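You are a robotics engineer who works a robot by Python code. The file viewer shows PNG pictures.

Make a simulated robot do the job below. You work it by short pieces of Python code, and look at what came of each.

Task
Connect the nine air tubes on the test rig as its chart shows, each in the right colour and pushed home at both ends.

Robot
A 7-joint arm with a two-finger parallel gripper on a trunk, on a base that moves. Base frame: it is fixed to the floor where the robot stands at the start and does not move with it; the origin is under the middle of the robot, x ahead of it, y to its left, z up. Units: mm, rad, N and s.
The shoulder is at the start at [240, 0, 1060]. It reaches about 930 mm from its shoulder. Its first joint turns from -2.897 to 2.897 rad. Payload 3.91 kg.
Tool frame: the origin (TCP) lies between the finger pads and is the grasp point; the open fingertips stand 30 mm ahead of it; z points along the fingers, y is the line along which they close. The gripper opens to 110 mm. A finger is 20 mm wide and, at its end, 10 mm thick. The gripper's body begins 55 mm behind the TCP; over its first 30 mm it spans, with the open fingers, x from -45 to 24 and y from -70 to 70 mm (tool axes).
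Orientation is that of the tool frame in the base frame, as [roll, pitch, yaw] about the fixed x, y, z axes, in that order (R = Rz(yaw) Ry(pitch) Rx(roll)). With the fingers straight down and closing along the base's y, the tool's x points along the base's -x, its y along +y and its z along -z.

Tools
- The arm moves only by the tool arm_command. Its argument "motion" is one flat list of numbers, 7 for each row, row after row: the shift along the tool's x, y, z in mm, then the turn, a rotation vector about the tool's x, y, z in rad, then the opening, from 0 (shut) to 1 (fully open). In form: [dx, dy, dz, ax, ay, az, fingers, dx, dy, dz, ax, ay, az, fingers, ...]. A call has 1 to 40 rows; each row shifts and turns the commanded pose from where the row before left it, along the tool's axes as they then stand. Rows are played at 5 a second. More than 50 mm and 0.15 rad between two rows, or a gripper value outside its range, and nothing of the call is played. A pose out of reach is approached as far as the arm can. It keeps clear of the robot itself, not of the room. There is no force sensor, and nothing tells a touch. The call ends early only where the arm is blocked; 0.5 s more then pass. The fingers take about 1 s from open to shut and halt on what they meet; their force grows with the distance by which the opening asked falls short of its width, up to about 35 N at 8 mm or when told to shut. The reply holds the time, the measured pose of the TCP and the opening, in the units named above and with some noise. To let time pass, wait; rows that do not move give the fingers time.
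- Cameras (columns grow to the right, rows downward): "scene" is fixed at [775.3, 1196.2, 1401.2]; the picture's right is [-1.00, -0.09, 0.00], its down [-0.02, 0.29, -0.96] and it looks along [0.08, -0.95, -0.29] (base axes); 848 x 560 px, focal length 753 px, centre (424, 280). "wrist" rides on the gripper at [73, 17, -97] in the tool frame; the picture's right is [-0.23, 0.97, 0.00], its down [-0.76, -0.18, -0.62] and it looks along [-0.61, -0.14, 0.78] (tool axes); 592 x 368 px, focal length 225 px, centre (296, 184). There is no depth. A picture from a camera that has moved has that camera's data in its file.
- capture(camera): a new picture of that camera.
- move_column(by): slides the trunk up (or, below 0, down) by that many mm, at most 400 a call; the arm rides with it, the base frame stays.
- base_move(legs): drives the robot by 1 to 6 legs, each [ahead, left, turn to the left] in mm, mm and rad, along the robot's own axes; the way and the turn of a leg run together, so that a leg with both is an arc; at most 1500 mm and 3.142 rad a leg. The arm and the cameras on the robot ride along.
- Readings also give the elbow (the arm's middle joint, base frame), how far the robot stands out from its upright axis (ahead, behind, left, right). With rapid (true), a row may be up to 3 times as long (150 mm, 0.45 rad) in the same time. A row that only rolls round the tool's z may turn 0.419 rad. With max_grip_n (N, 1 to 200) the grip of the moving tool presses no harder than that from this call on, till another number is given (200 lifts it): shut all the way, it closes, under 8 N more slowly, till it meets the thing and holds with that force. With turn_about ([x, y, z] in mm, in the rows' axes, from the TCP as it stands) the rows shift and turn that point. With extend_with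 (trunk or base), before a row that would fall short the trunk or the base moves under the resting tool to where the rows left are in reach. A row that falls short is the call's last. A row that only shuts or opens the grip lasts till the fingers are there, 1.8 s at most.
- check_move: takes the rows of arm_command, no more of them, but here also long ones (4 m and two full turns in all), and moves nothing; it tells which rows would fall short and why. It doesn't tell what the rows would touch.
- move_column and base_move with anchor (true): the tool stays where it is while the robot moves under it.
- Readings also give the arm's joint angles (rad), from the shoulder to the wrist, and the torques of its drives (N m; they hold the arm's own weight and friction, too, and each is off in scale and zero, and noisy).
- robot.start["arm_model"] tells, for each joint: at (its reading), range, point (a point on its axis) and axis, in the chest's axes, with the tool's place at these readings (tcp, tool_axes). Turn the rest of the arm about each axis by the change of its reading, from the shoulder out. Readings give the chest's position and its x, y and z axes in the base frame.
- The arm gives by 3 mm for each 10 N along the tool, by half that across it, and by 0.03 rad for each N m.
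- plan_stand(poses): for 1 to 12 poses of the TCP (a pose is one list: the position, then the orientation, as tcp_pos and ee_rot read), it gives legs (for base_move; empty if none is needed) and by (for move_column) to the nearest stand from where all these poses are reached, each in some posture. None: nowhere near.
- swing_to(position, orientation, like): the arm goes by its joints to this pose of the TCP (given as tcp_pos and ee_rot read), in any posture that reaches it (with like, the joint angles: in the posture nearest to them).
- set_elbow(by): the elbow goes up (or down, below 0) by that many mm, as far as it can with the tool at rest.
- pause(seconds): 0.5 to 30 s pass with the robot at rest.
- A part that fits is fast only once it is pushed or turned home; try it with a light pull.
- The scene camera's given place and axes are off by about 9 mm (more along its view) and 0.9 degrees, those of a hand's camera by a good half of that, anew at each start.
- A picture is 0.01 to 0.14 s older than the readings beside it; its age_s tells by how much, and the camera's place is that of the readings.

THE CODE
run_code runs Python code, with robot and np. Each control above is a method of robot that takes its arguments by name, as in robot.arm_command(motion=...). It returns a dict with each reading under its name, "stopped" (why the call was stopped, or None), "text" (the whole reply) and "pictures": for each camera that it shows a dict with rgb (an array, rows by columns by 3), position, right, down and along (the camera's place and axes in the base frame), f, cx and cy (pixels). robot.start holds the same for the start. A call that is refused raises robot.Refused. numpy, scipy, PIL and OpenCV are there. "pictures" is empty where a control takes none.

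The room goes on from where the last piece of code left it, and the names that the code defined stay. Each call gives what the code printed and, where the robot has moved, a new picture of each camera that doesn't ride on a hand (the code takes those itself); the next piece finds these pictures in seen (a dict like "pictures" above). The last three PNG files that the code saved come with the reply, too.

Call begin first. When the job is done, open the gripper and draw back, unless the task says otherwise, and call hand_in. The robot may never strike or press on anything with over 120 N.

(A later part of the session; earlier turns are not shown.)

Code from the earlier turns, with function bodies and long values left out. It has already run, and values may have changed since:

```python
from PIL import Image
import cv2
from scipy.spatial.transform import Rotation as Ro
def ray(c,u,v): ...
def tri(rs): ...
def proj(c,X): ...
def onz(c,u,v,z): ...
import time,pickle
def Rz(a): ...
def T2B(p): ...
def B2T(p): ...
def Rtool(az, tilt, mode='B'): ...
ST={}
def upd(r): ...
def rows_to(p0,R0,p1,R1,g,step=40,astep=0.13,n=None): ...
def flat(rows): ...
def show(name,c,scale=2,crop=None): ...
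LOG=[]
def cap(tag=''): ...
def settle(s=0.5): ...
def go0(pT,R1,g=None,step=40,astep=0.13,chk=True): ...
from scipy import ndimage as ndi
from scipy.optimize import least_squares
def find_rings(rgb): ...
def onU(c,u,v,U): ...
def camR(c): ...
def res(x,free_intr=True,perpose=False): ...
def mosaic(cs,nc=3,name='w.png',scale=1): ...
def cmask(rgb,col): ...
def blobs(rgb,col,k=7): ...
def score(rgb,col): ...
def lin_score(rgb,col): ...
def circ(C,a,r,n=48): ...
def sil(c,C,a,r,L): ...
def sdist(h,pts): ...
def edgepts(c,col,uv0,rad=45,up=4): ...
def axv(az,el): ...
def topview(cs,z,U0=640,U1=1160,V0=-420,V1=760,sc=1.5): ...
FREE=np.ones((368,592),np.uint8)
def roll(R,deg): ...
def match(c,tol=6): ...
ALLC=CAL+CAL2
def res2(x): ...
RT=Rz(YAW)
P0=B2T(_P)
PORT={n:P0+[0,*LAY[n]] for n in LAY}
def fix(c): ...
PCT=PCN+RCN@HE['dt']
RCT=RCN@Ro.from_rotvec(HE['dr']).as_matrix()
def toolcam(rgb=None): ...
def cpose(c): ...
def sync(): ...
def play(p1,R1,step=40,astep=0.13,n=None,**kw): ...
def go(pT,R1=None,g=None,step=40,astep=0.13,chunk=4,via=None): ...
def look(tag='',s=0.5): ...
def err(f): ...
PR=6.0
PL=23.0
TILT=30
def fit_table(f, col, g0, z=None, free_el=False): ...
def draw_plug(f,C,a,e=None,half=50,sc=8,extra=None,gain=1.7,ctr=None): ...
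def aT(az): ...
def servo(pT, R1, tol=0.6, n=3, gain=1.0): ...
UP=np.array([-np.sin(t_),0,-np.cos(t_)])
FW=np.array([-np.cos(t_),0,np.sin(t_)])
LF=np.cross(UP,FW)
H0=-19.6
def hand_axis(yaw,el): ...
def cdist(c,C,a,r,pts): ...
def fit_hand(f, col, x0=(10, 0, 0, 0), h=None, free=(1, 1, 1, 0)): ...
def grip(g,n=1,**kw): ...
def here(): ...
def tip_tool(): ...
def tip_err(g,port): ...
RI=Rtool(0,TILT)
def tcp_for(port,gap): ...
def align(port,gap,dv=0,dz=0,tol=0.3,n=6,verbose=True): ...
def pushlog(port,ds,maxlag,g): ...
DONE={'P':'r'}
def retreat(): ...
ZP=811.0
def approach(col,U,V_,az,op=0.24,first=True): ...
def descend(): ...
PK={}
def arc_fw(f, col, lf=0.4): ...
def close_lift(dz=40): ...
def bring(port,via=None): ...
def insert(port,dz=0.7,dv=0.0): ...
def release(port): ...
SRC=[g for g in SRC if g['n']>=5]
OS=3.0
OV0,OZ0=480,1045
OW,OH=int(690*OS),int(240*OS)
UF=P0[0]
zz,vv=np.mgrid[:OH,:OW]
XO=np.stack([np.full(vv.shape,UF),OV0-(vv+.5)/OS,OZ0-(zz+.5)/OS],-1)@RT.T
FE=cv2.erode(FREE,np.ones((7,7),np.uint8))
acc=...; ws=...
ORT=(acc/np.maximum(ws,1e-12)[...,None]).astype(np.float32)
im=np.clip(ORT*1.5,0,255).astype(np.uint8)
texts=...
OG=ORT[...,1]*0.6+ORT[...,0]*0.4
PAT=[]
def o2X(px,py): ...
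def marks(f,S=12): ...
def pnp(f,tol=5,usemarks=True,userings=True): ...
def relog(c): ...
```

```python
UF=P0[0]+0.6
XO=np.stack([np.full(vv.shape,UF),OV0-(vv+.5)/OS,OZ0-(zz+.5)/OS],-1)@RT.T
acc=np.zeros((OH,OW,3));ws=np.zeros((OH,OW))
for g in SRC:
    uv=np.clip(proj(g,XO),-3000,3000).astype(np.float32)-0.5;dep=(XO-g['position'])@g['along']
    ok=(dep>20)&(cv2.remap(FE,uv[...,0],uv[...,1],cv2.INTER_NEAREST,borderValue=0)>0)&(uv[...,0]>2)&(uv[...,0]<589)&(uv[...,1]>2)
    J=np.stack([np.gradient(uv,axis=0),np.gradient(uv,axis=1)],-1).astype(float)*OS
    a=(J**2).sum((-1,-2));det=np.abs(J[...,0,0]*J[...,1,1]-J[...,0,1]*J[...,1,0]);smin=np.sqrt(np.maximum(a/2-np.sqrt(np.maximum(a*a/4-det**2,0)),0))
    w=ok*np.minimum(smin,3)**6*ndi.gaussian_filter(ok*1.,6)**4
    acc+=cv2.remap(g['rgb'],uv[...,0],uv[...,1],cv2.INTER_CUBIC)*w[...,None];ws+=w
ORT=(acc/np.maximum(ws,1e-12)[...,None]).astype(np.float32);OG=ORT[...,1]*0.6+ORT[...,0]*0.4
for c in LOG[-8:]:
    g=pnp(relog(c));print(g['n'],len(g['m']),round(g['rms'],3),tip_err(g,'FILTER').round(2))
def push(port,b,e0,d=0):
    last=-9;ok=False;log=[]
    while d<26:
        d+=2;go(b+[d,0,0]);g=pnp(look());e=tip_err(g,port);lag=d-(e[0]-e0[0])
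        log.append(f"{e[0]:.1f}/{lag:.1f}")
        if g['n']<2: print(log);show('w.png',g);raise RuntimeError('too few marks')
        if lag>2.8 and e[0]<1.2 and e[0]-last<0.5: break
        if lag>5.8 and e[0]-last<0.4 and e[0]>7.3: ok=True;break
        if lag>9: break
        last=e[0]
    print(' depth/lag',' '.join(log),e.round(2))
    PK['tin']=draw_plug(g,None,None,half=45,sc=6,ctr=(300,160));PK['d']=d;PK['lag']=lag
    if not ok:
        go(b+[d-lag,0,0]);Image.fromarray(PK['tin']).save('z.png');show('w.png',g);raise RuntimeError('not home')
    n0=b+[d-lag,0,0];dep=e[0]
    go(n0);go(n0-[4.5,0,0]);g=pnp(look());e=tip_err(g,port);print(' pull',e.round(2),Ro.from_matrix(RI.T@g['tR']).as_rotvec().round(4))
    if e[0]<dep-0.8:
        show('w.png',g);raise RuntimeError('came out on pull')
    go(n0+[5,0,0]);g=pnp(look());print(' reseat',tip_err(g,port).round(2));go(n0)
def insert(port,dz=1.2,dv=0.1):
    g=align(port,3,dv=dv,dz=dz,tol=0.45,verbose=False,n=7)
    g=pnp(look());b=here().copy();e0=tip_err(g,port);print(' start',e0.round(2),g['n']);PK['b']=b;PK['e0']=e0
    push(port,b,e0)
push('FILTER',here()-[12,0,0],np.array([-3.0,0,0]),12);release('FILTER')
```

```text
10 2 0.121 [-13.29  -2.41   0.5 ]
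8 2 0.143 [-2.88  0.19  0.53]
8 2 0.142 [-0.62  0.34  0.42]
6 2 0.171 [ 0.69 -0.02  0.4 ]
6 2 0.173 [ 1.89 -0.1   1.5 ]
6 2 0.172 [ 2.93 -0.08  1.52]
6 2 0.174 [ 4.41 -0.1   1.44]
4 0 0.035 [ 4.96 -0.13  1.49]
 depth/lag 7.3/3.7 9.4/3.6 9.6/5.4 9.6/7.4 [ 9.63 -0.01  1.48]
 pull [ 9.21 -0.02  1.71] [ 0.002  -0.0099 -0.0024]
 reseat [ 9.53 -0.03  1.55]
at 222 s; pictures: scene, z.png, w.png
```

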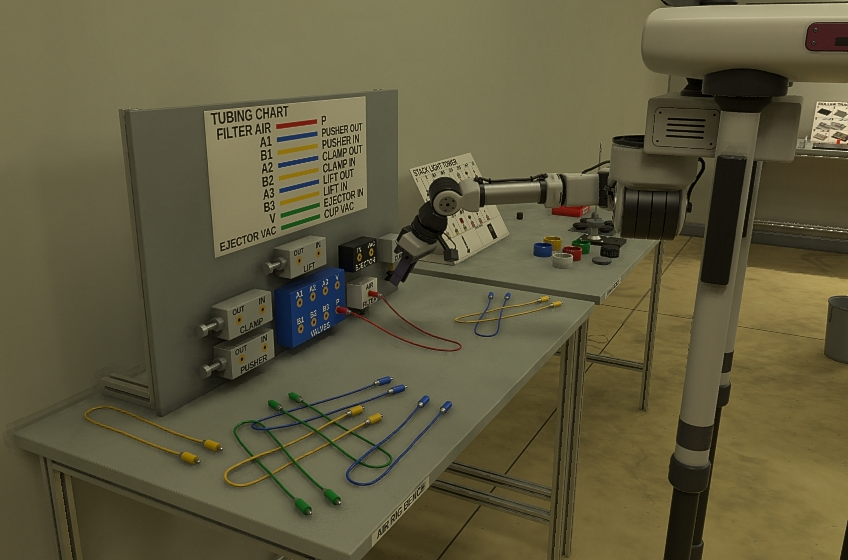

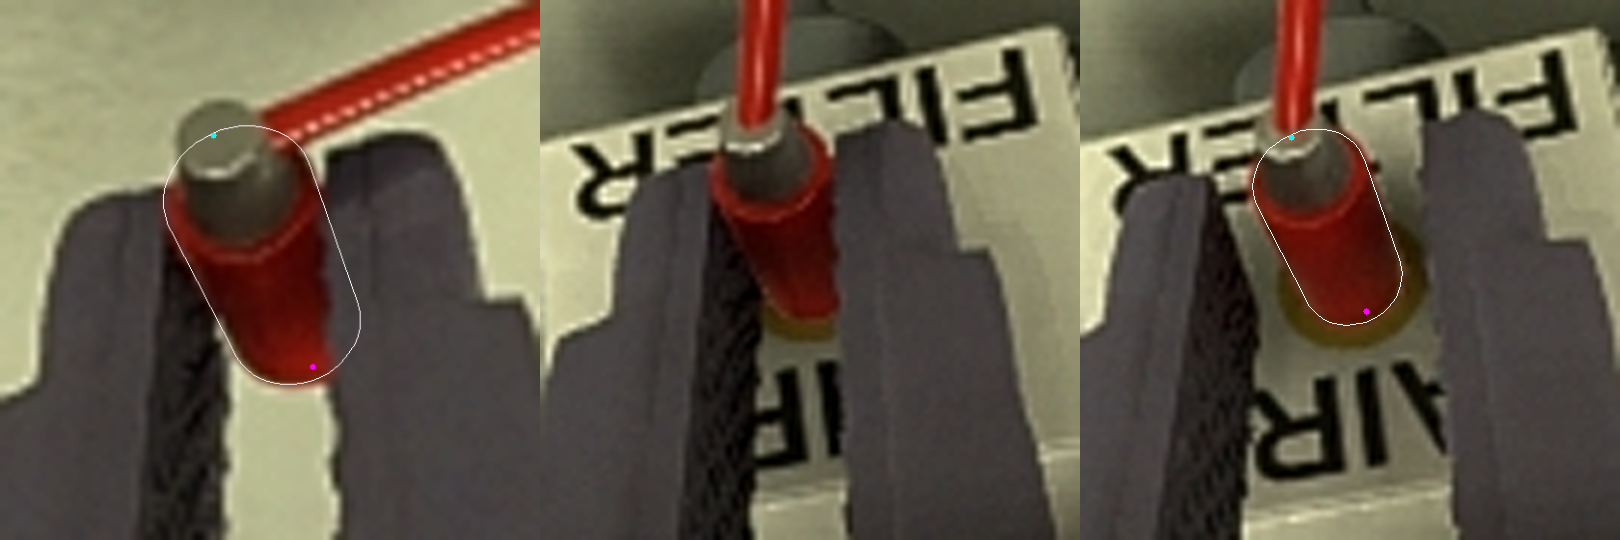

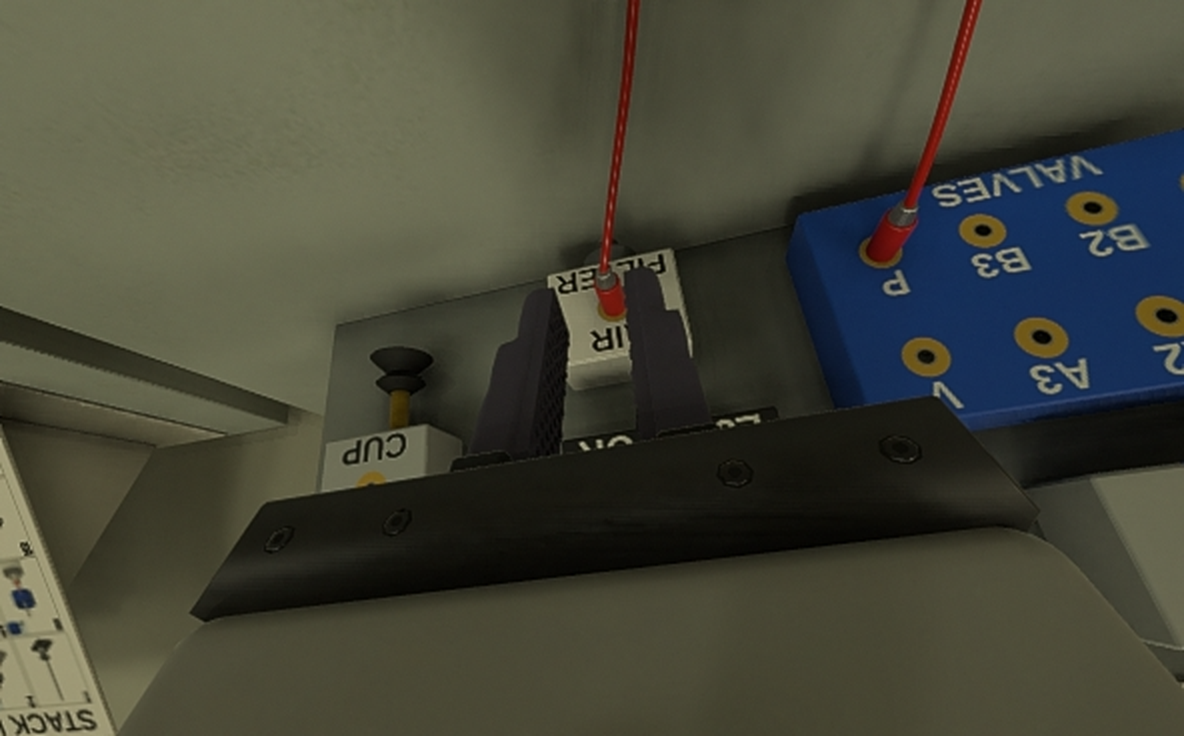

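```python
AM=robot.start['arm_model'];Q0=np.array(AM['at']);QR=np.array(AM['range']);AX=np.array(AM['axis']);AX/=np.linalg.norm(AX,axis=1,keepdims=True);PT=np.array(AM['point'])
def rot(ax,a):
    K=np.array([[0,-ax[2],ax[1]],[ax[2],0,-ax[0]],[-ax[1],ax[0],0]]);return np.eye(3)+np.sin(a)*K+(1-np.cos(a))*K@K
def fk(q,chest=None):
    cp,cR=chest or (np.array(ST['r']['chest position']),np.array(ST['r']['chest axes']).T)
    R=cR.copy();t=cp.copy();pts=[];axs=[]
    for i in range(7):
        pts.append(R@PT[i]+t);axs.append(R@AX[i]);Ri=rot(AX[i],q[i]-Q0[i]);t=t+R@(PT[i]-Ri@PT[i]);R=R@Ri
    return R@np.array(AM['tcp'])+t,R@np.array(AM['tool_axes']).T,np.array(pts),np.array(axs)
q=np.array(ST['r']['joint angles']);p_,R_,pts,_=fk(q);print(p_,ST['p'],pts[3],ST['r']['elbow'],Ro.from_matrix(R_.T@ST['R']).as_rotvec())
def ik(pT,R,q0,chest=None,ez=None):
    p=T2B(pT)
    def rr(q):
        a,b,pts,_=fk(q,chest);m=np.minimum(q-QR[:,0],QR[:,1]-q)
        return np.r_[(a-p),300*Ro.from_matrix(R.T@b).as_rotvec(),np.maximum(0,0.35-m)*3,(pts[3,2]-(ez or 1130))*0.003]
    s=least_squares(rr,np.clip(q0,QR[:,0]+.01,QR[:,1]-.01),bounds=(QR[:,0],QR[:,1]));return s.x,np.linalg.norm(s.fun[:6]),fk(s.x,chest)[2]
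def chest_at(dU=0,dV=0,dh=0):
    b=np.array([*ST['r']['robot x, y, heading'][:2],0]);cp=np.array(ST['r']['chest position']);cR=np.array(ST['r']['chest axes']).T
    return b+T2B([dU,dV,0])+Rz(dh)@(cp-b),Rz(dh)@cR
PLUGS=dict(Ya1=(1008,672,178),Ya2=(1004,628,178),Yb1=(829,431,-102),Yb2=(871,421,-102),Yc1=(749,-282,-125),Yc2=(787,-304,-125),Ba1=(850,314,-116),Ba2=(890,296,-116),Bb1=(788,334,-89),Bb2=(746,335,-89),Bc1=(874,-283,-75),Bc2=(911,-268,-73),Ga1=(991,427,-15),Ga2=(1005,467,-17),Gb1=(755,645,155),Gb2=(778,690,155))
for ch,nm in [(None,'here'),(chest_at(0,300),'left300')]:
  print(nm)
  for n,(U,V_,az) in PLUGS.items():
    if n.endswith('2'):continue
    out=[]
    for q7 in (2.,-2.):
        qq,e,pts=ik([U,V_,831],Rtool(az,TILT),[0.8,1.5,-1.5,1.8,1.5,-1.4,q7],ch)
        if e<1: out.append((qq.round(2).tolist(),B2T(pts[3]).round().tolist()))
    print(n,out)
print(B2T([*ST['r']['robot x, y, heading'][:2],0]))
```

```text
[ 934.25669655 -410.34224835  920.35636162] [ 934.7 -411.1  920.3] [ 480.79920186 -400.35857383 1117.54788096] [482.4, -403.4, 1115.7] [ 0.00046123 -0.00113921  0.00121034]
here
Ya1 []
Yb1 [([0.01, 1.58, -1.96, 1.61, 1.7, -1.69, -2.9], [832.0, 196.0, 1144.0])]
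Yc1 [([1.7, 1.54, -1.92, 1.77, 1.09, -1.6, 2.36], [467.0, -202.0, 1130.0])]
Ba1 [([0.33, 1.59, -1.96, 1.77, 1.68, -1.68, -2.82], [825.0, 79.0, 1146.0])]
Bb1 [([0.24, 1.64, -2.01, 2.02, 1.55, -1.66, -2.94], [831.0, 111.0, 1161.0])]
Bc1 [([1.59, 1.54, -1.91, 1.7, 0.94, -1.23, 1.65], [507.0, -200.0, 1130.0])]
Ga1 [([0.23, 1.54, -1.91, 1.68, 0.98, -1.37, 1.9], [831.0, 118.0, 1130.0])]
Gb1 [([-0.18, 1.54, -1.92, 1.39, 2.15, -1.05, -1.35], [818.0, 262.0, 1130.0])]
left300
Ya1 [([0.07, 1.56, -2.08, 0.83, 2.27, -1.59, -2.45], [833.0, 470.0, 1130.0])]
Yb1 []
Yc1 []
Ba1 [([1.11, 1.56, -1.95, 2.0, 1.3, -1.75, 2.97], [667.0, 155.0, 1134.0])]
Bb1 [([1.22, 1.57, -2.04, 2.34, 1.04, -1.73, 2.77], [632.0, 135.0, 1136.0])]
Bc1 []
Ga1 [([1.02, 1.55, -1.95, 2.02, 0.82, -1.16, 1.52], [695.0, 175.0, 1130.0]), ([1.02, 1.55, -1.95, 2.02, -2.32, 1.16, -1.62], [695.0, 175.0, 1130.0])]
Gb1 [([0.67, 1.55, -1.96, 2.08, 1.91, -1.13, -1.45], [779.0, 268.0, 1130.0])]
[232.31871725 156.04481284   0.        ]
at 222 s; pictures: none, as the robot has not moved
```

```python
go([930,-120,950],Rtool(-40,20));print(ST['r']['elbow'],ST['r']['joint angles'])
go([820,-260,930],Rtool(-100,25));print(ST['r']['elbow'],ST['r']['joint angles'])
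approach('y',787,-304,-125);descend()
```

```text
[412.2, -394.0, 1147.6] [1.518, 1.576, -1.578, 1.937, 1.251, -1.422, 1.166]
[355.5, -369.7, 1128.6] [1.689, 1.494, -1.621, 1.834, 1.068, -1.686, 1.897]
 hover [ 788.1 -304.4 -117.7    0. ] 0.47 [1.641, 1.405, -1.674, 1.651, 0.979, -1.801, 2.199] [372.4, -371.3, 1095.8]
 low [ 787.9 -305.2 -118.3    0. ] 0.6 [-2.65 -2.99  1.85]
 near [ 2.61  0.41 -0.18  0.  ] 0.5 [-3.26 -1.12  1.37]
 near [ 7.28 -0.17 -0.14  0.  ] 0.51 [-2.51 -1.96  1.38]
 down [ 7.85 -0.23 -0.49  0.  ] 0.45 (array([-2.82, -1.62,  2.27]), array([ 0.0008, -0.001 ,  0.0008]))
at 234 s; pictures: scene, z.png, w.png
```

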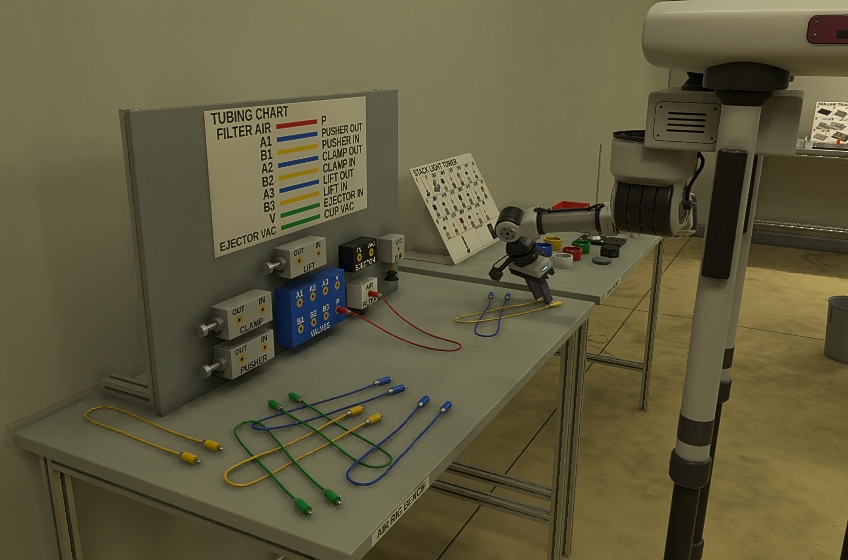

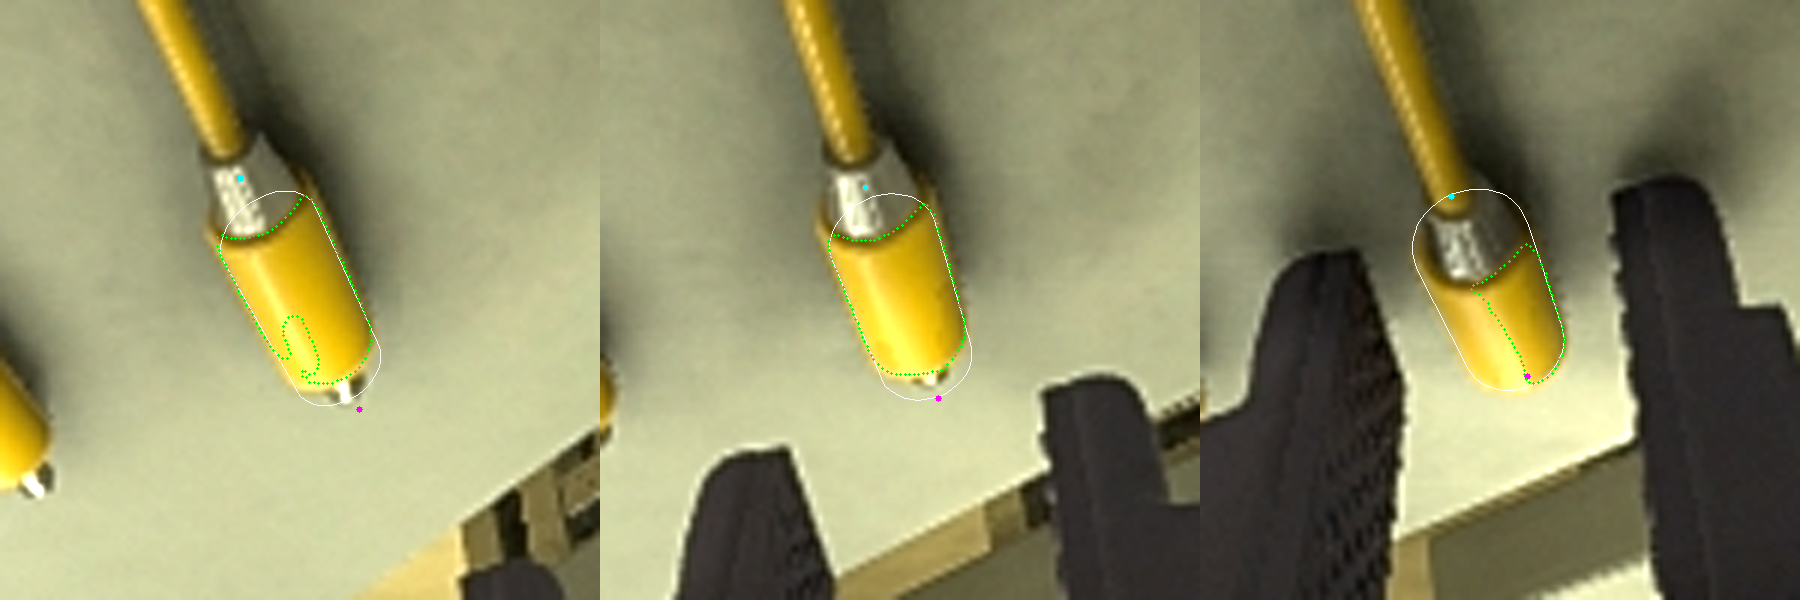

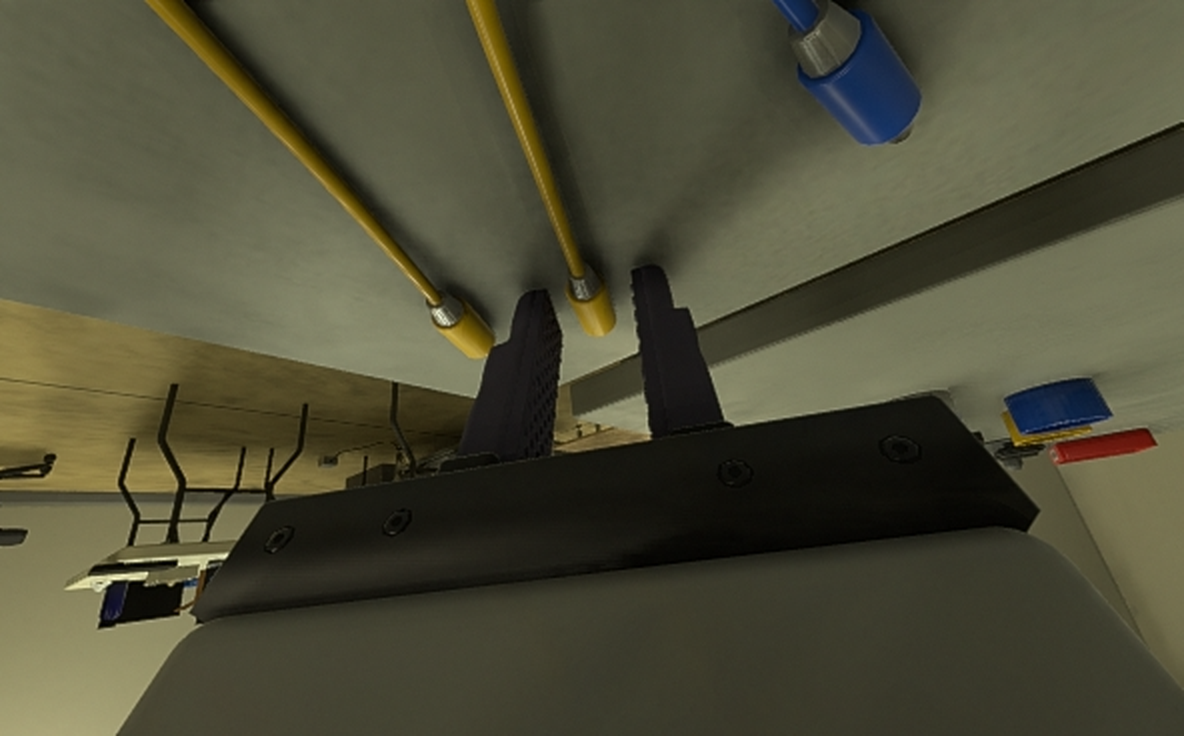

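```python
def cmask(rgb,col):
    hsv=cv2.cvtColor(rgb,cv2.COLOR_RGB2HSV).astype(int);h,s,v=hsv[...,0],hsv[...,1],hsv[...,2]
    if col=='y':return (h>=16)&(h<=29)&(s>125)&(v>30)
    if col=='r':return ((h<=8)|(h>=172))&(s>120)&(v>25)
    if col=='g':return (h>=46)&(h<=82)&(s>95)&(v>14)
    if col=='b':return (h>=98)&(h<=125)&(s>85)&(v>18)
def plug_res(c,C,a,e):
    d=sdist(sil(c,C,a,PR,PL),e)-0.1
    facing=(c['position']-(C-a*PL/2))@a<0
    Cf=C-a*PL/2 if facing else C+a*PL/2
    d2=cdist(c,Cf,a,PR if facing else PR*0.8,e)
    return np.where(d2<1.0,np.minimum(np.abs(d),0.6),d)
def multi(rr,x,steps):
    cost=lambda v:np.log1p((rr(v)/0.5)**2).sum();best=None
    for st in steps:
        v=x+st
        for fs in (1.5,0.5): v=least_squares(rr,v,loss='cauchy',f_scale=fs,max_nfev=15).x
        k=cost(v)
        if best is None or k<best[0]:best=(k,v)
    return best[1]
def fit_table(f,col,g0,z=None):
    z=ZP if z is None else z;x=np.array(g0[:3],float)
    m=cmask(f['rgb'],col).astype(np.uint8);dt=cv2.distanceTransform(m,cv2.DIST_L2,5);uv=proj(f,T2B([x[0],x[1],z]))
    yy,xx=np.mgrid[:m.shape[0],:m.shape[1]];w=dt-0.12*np.hypot(xx-uv[0],yy-uv[1]);iy,ix=np.unravel_index(w.argmax(),w.shape)
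    x[:2]=B2T(onz(f,ix+.5,iy+.5,z))[:2];e=edgepts(f,col,(ix,iy),rad=55)
    rr=lambda x:plug_res(f,T2B([x[0],x[1],z]),axv(x[2],0),e)
    x=multi(rr,x,[np.r_[aT(x[2])[:2]*s,0] for s in (0,-4,-8,4)])
    return np.r_[x,0],e,(np.abs(rr(x))<0.59).mean()
def fit_hand(f,col,x0=(10,0,0,0),h=None):
    h=H0 if h is None else h;tc=toolcam(f['rgb']);x=np.array(x0[:3],float)
    Cf=lambda x:x[0]*FW+x[1]*LF+h*UP
    e=edgepts(tc,col,proj(tc,Cf(x)+4*FW),rad=40)
    rr=lambda x:plug_res(tc,Cf(x),hand_axis(x[2],0),e)
    x=multi(rr,x,[np.array([s,0,0]) for s in (0,-4,4)])
    return np.r_[x,0],e,(np.abs(rr(x))<0.59).mean(),Cf(x),hand_axis(x[2],0)
t0=time.time();tl=[]
for c in LOG[-5:-3]:
    f=relog(c);x,e,q=fit_table(f,'y',[787,-304,-125]);print(x.round(1),q);tl.append(draw_plug(f,T2B([x[0],x[1],ZP]),axv(x[2],0),e,half=50,sc=6))
xh,e,q,Ch,ah=fit_hand(PK['f'],'y',(7.5,0,0));print(xh,q,time.time()-t0);tl.append(draw_plug(toolcam(PK['f']['rgb']),Ch,ah,e,half=50,sc=6))
Image.fromarray(np.hstack(tl)).save('z2.png');PK['xh']=xh
close_lift(50)
```

```text
[ 789.9 -301.6 -120.6    0. ] 0.5619834710743802
[ 790.3 -301.1 -119.6    0. ] 0.6239316239316239
[ 8.12310217 -0.14994684 -0.60442385  0.        ] 0.7192982456140351 0.943387508392334
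 arc 8.06 8.18 8.16 opening 11.2
at 238 s; pictures: scene, z2.png, z.png
```

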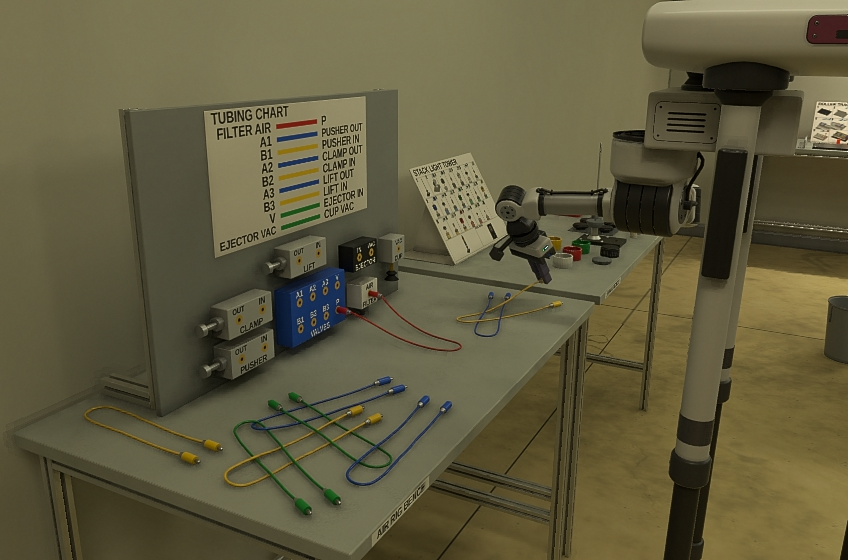

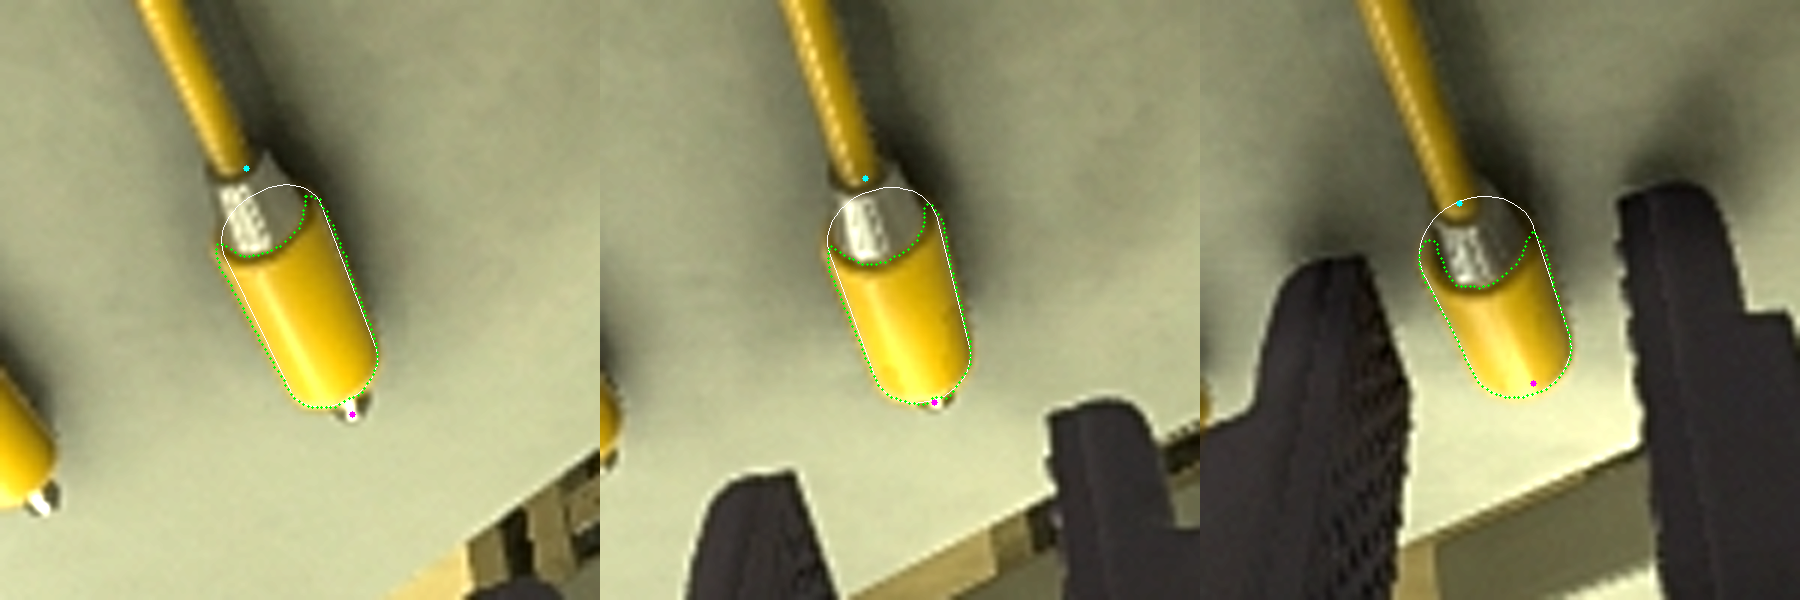

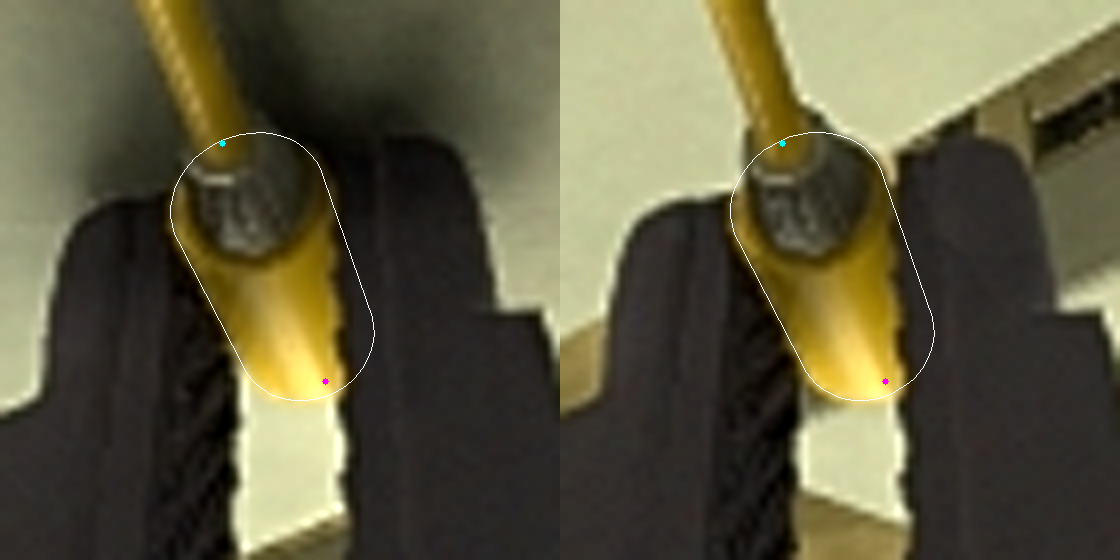

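```python
for pT,az in [([830,-200,905],-80),([900,-60,915],-35),([970,90,910],-5)]:
    go(pT,Rtool(az,TILT),step=22,astep=0.11);print(ST['r']['elbow'],ST['r']['joint angles'])
f=look();print(arc_fw(f,'y'))
g=bring('B3')
```

```text
[346.1, -364.5, 1107.1] [1.717, 1.429, -1.693, 2.053, 0.878, -1.628, 1.759]
[388.8, -381.6, 1106.1] [1.587, 1.431, -1.698, 2.218, 0.873, -1.408, 1.319]
[503.5, -394.1, 1090.6] [1.272, 1.386, -1.677, 2.15, 0.904, -1.307, 1.056]
8.14395054193923
 bring 16 0.024 ['B1', 'B2'] [-13.76  -2.57  -0.26] [610.9, -369.5, 1067.8] [0.953, 1.318, -1.648, 1.827, 0.876, -1.253, 0.979]
at 249 s; pictures: scene, w.png
```

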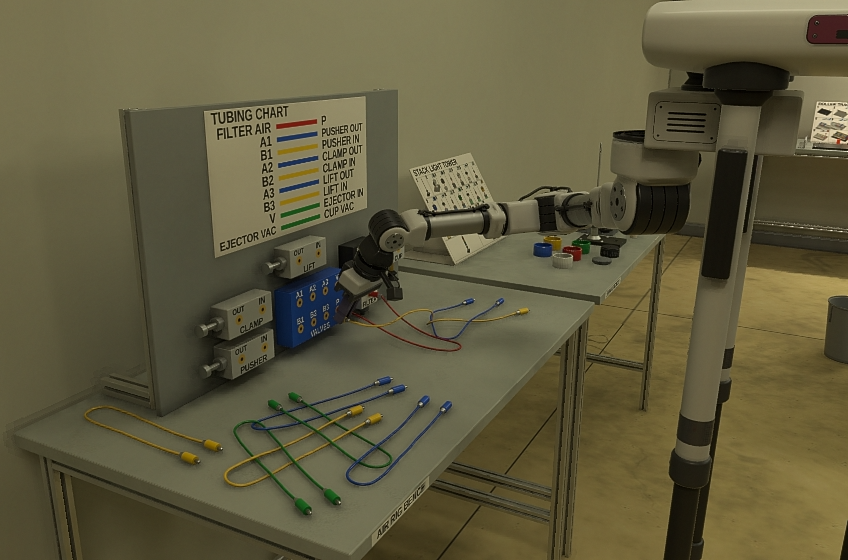

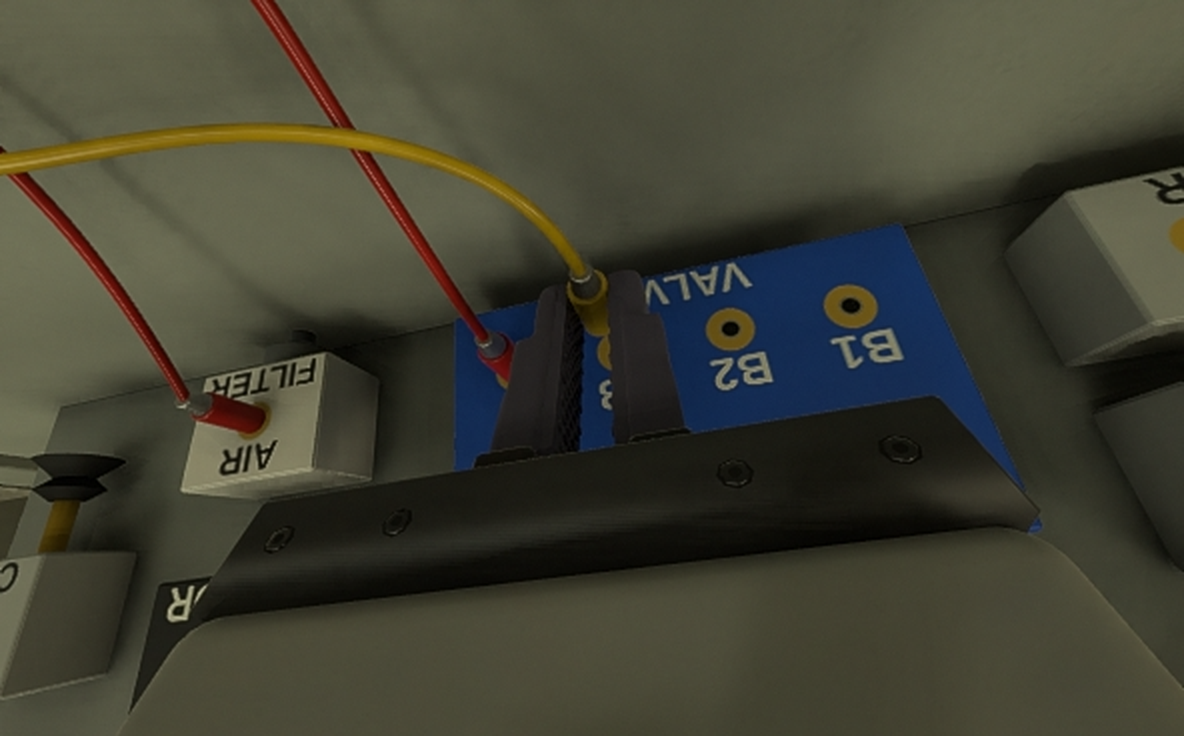

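```python
insert('B3');release('B3')
```

```text
start [-2.82 -0.17  1.56] 16
 depth/lag -0.6/-0.2 0.5/0.7 1.9/1.3 3.3/1.9 4.2/3.0 5.1/4.1 6.0/5.1 9.4/3.8 10.0/5.2 10.1/7.1 [10.05  0.11  1.66]
 pull [8.8  0.06 1.84] [ 0.0015 -0.0119  0.0001]
Traceback (most recent call last):
  File "code45", line 1, in <module>
    insert('B3');release('B3')
    ~~~~~~^^^^^^
  File "code40", line 36, in insert
    push(port,b,e0)
    ~~~~^^^^^^^^^^^
  File "code40", line 31, in push
    show('w.png',g);raise RuntimeError('came out on pull')
                    ^^^^^^^^^^^^^^^^^^^^^^^^^^^^^^^^^^^^^^
RuntimeError: came out on pull
at 265 s; pictures: scene, w.png
```

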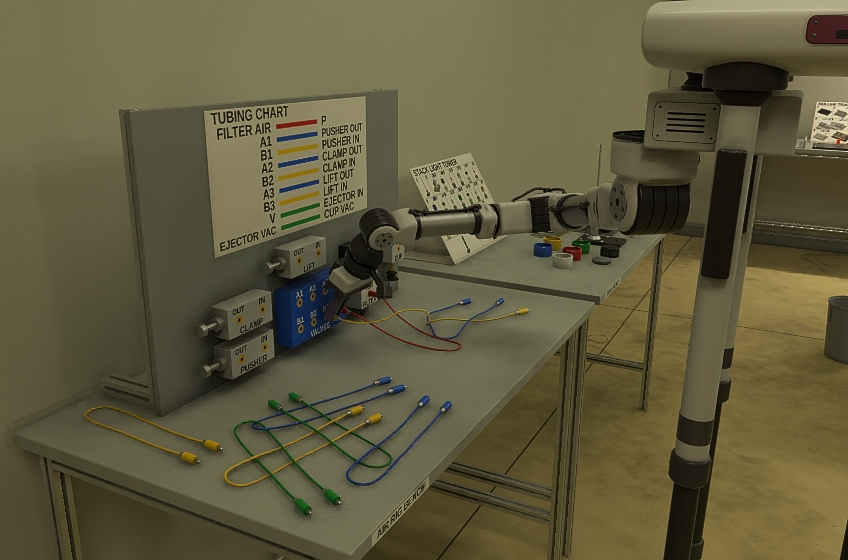

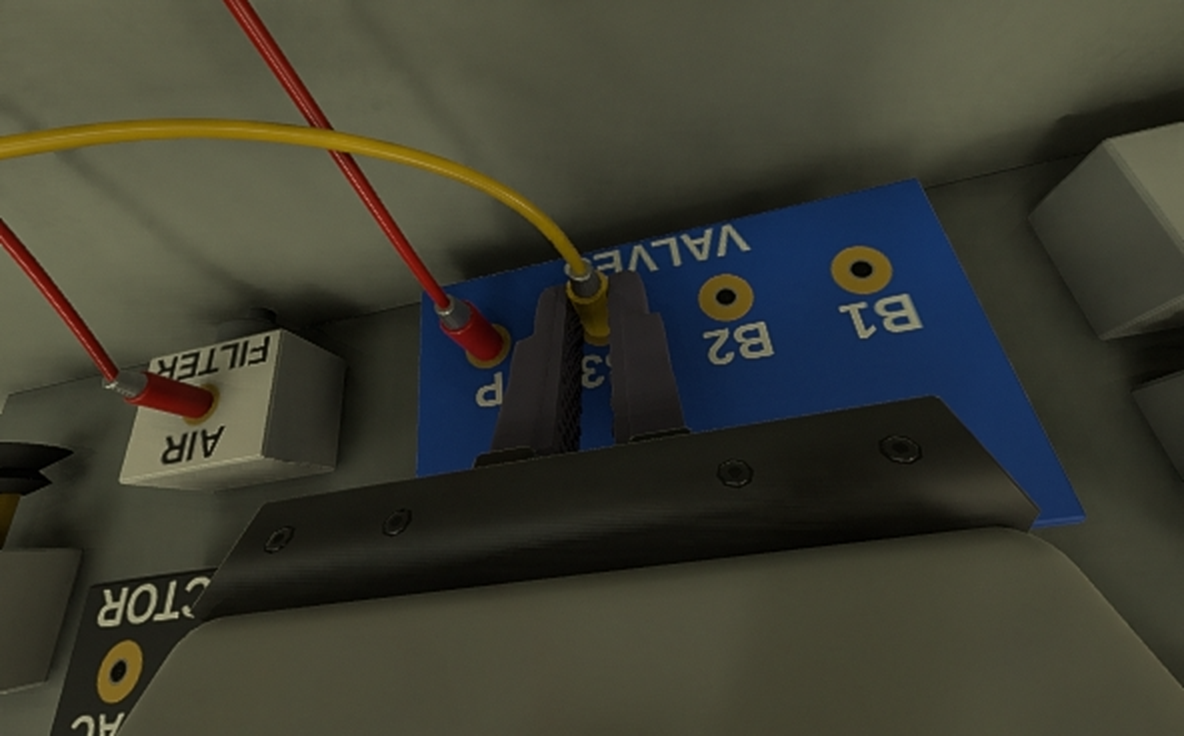

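```python
n0=here()+[4.5,0,0]
for d in (0,4,7,0,-2,-3,0,6.5,0):
    go(n0+[d,0,0]);g=pnp(look());print(d,tip_err(g,'B3').round(2),Ro.from_matrix(RI.T@g['tR']).as_rotvec().round(4),ST['r']['joint torques'][:4])
release('B3')
```

```text
0 [8.81 0.07 1.78] [0.0024 0.0017 0.0001] [0.3, 16.12, 10.49, 2.13]
4 [9.96 0.09 1.75] [0.0049 0.0109 0.0007] [-1.01, 17.83, 12.5, 0.44]
7 [10.03  0.09  1.71] [0.0054 0.0163 0.0002] [-1.38, 18.3, 13.47, -0.27]
0 [9.94 0.09 1.82] [ 0.0034 -0.0018  0.0005] [0.4, 14.9, 9.06, 2.17]
-2 [9.84 0.08 1.86] [ 0.0023 -0.0097  0.    ] [0.3, 13.98, 7.77, 3.85]
-3 [9.83 0.08 1.86] [ 0.0022 -0.0099  0.0001] [0.54, 14.1, 7.86, 3.37]
0 [9.85 0.07 1.82] [ 0.0028 -0.005   0.0004] [-0.36, 14.84, 8.83, 2.55]
6.5 [10.03  0.1   1.7 ] [ 0.0041  0.0134 -0.0006] [-1.02, 17.63, 12.56, -0.82]
0 [9.93 0.08 1.81] [ 0.0033 -0.0019  0.0005] [-0.24, 15.01, 9.44, 1.97]
at 277 s; pictures: scene, z.png, w.png
```

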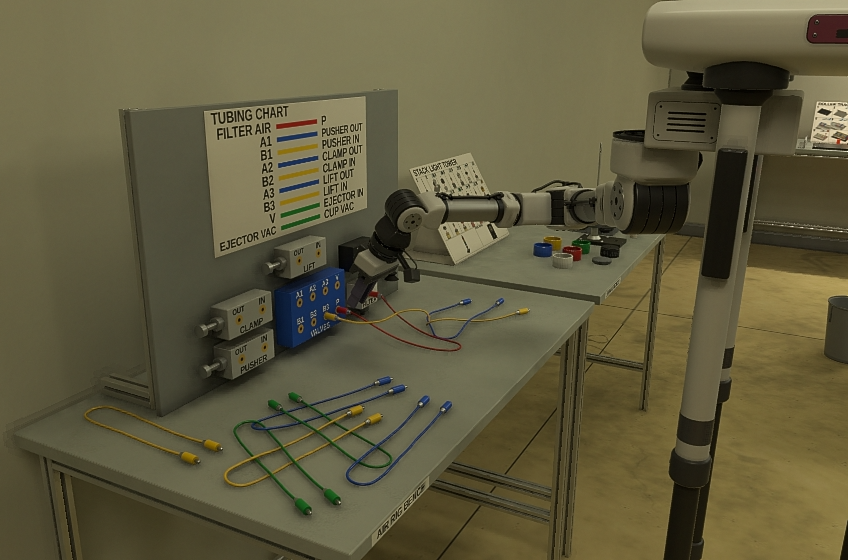

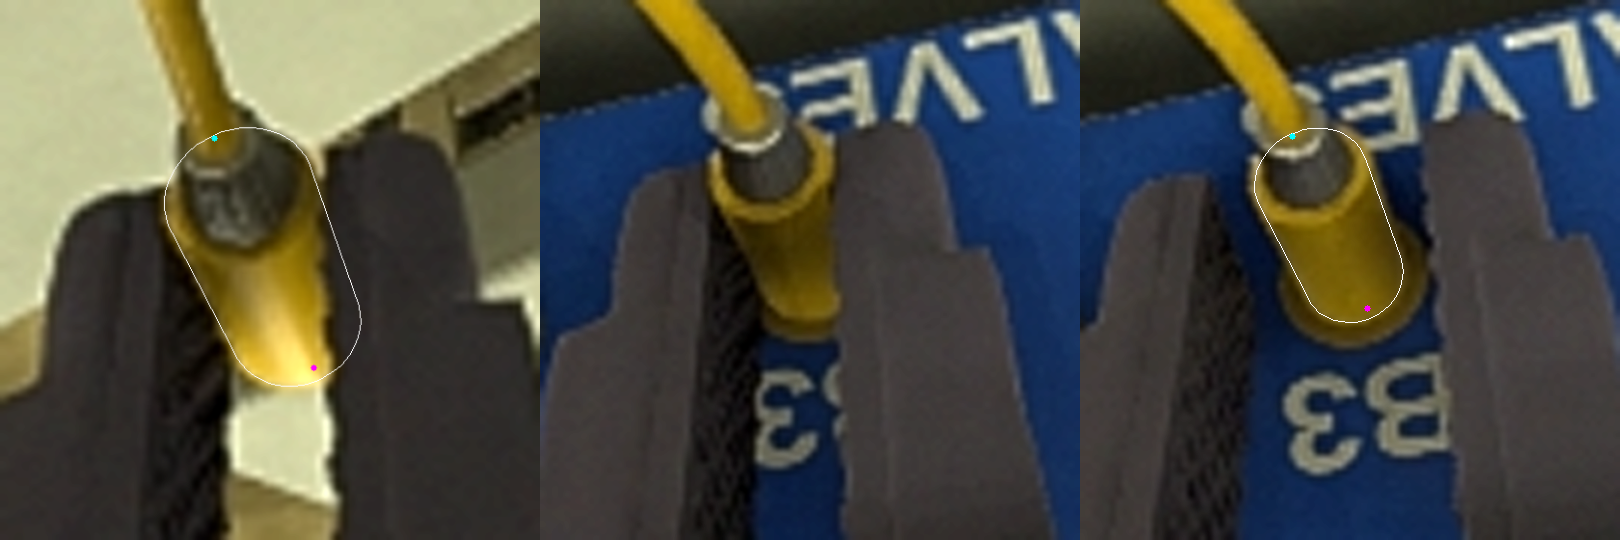

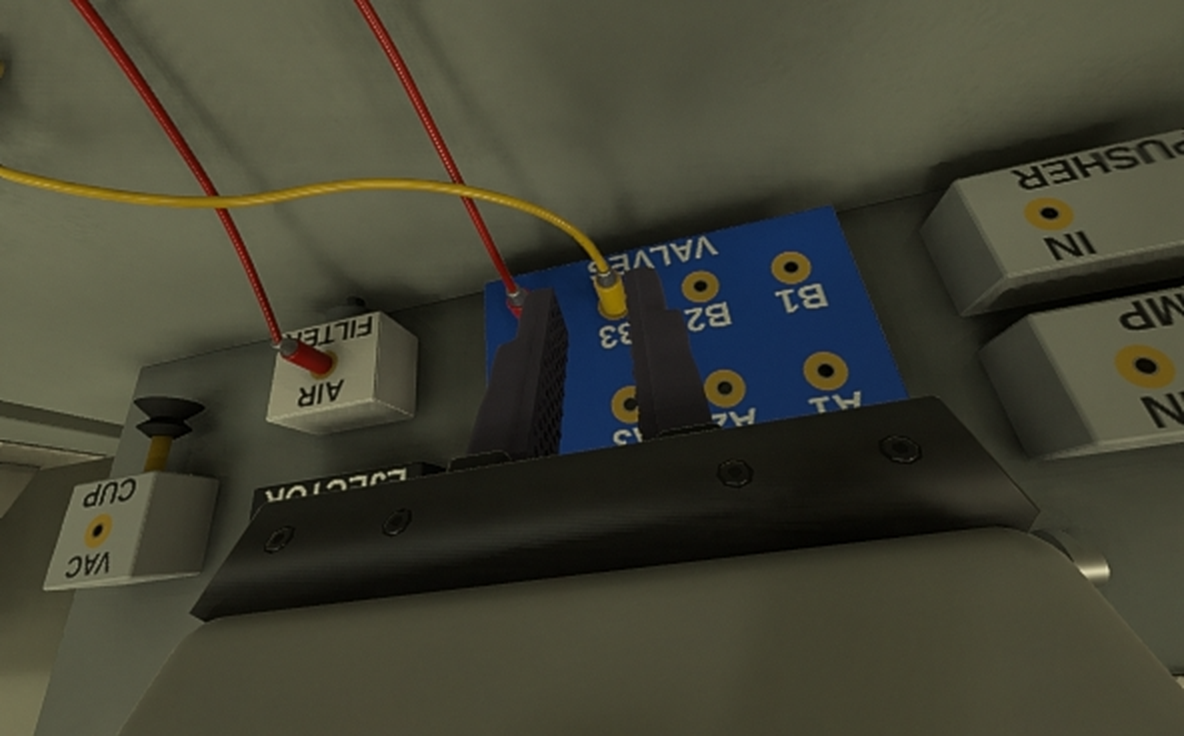

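```python
def push(port,b,e0,d=0):
    last=-9;ok=False;log=[]
    while d<26:
        d+=2;go(b+[d,0,0]);g=pnp(look());e=tip_err(g,port);lag=d-(e[0]-e0[0])
        log.append(f"{e[0]:.1f}/{lag:.1f}")
        if g['n']<2: print(log);show('w.png',g);raise RuntimeError('too few marks')
        if lag>2.8 and e[0]<1.2 and e[0]-last<0.5: break
        if lag>5.8 and e[0]-last<0.4 and e[0]>8.3: ok=True;break
        if lag>9: break
        last=e[0]
    print(' depth/lag',' '.join(log),e.round(2))
    PK['tin']=draw_plug(g,None,None,half=45,sc=6,ctr=(300,160));PK['d']=d;PK['lag']=lag
    if not ok:
        go(b+[d-lag,0,0]);Image.fromarray(PK['tin']).save('z.png');show('w.png',g);raise RuntimeError('not home')
    n0=b+[d-lag,0,0];dep=e[0];PK['n0']=n0
    go(n0);go(n0-[2.2,0,0]);g=pnp(look());e=tip_err(g,port);print(' pull',e.round(2),Ro.from_matrix(RI.T@g['tR']).as_rotvec().round(4))
    if e[0]<dep-0.8:
        show('w.png',g);raise RuntimeError('came out on pull')
    go(n0+[6,0,0]);g=pnp(look());print(' reseat',tip_err(g,port).round(2));go(n0+[1,0,0])
def base_shift(dU,dV):
    h=ST['r']['robot x, y, heading'][2];d=Rz(-h)@T2B([dU,dV,0])
    r=upd(robot.base_move(legs=[[float(d[0]),float(d[1]),0.0]]));settle();sync()
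    print('base',B2T([*r['robot x, y, heading'][:2],0]).round(),r['robot x, y, heading'][2],here().round())
go([940,200,1010],Rtool(0,10))
base_shift(20,300)
g=pnp(look());print(g['n'],g['rms'],g['e'].round(4))
go([1020,640,980],Rtool(0,-5),g=1.0)
f=look();show('w.png',f);Image.fromarray(topview([f],ZP,U0=800,U1=1350,V0=350,V1=800,sc=2)).save('top.png');print(ST['r']['elbow'],ST['r']['joint angles'])
```

```text
base [249. 454.   0.] -0.385 [ 955.  498. 1010.]
5 0.01396146944413385 [-0.9306  0.5793 -0.3462  0.0005 -0.0005 -0.0014]
[903.8, -10.0, 1124.4] [0.429, 1.484, -1.395, 1.487, 1.546, -1.782, 1.072]
at 285 s; pictures: scene, w.png, top.png
```

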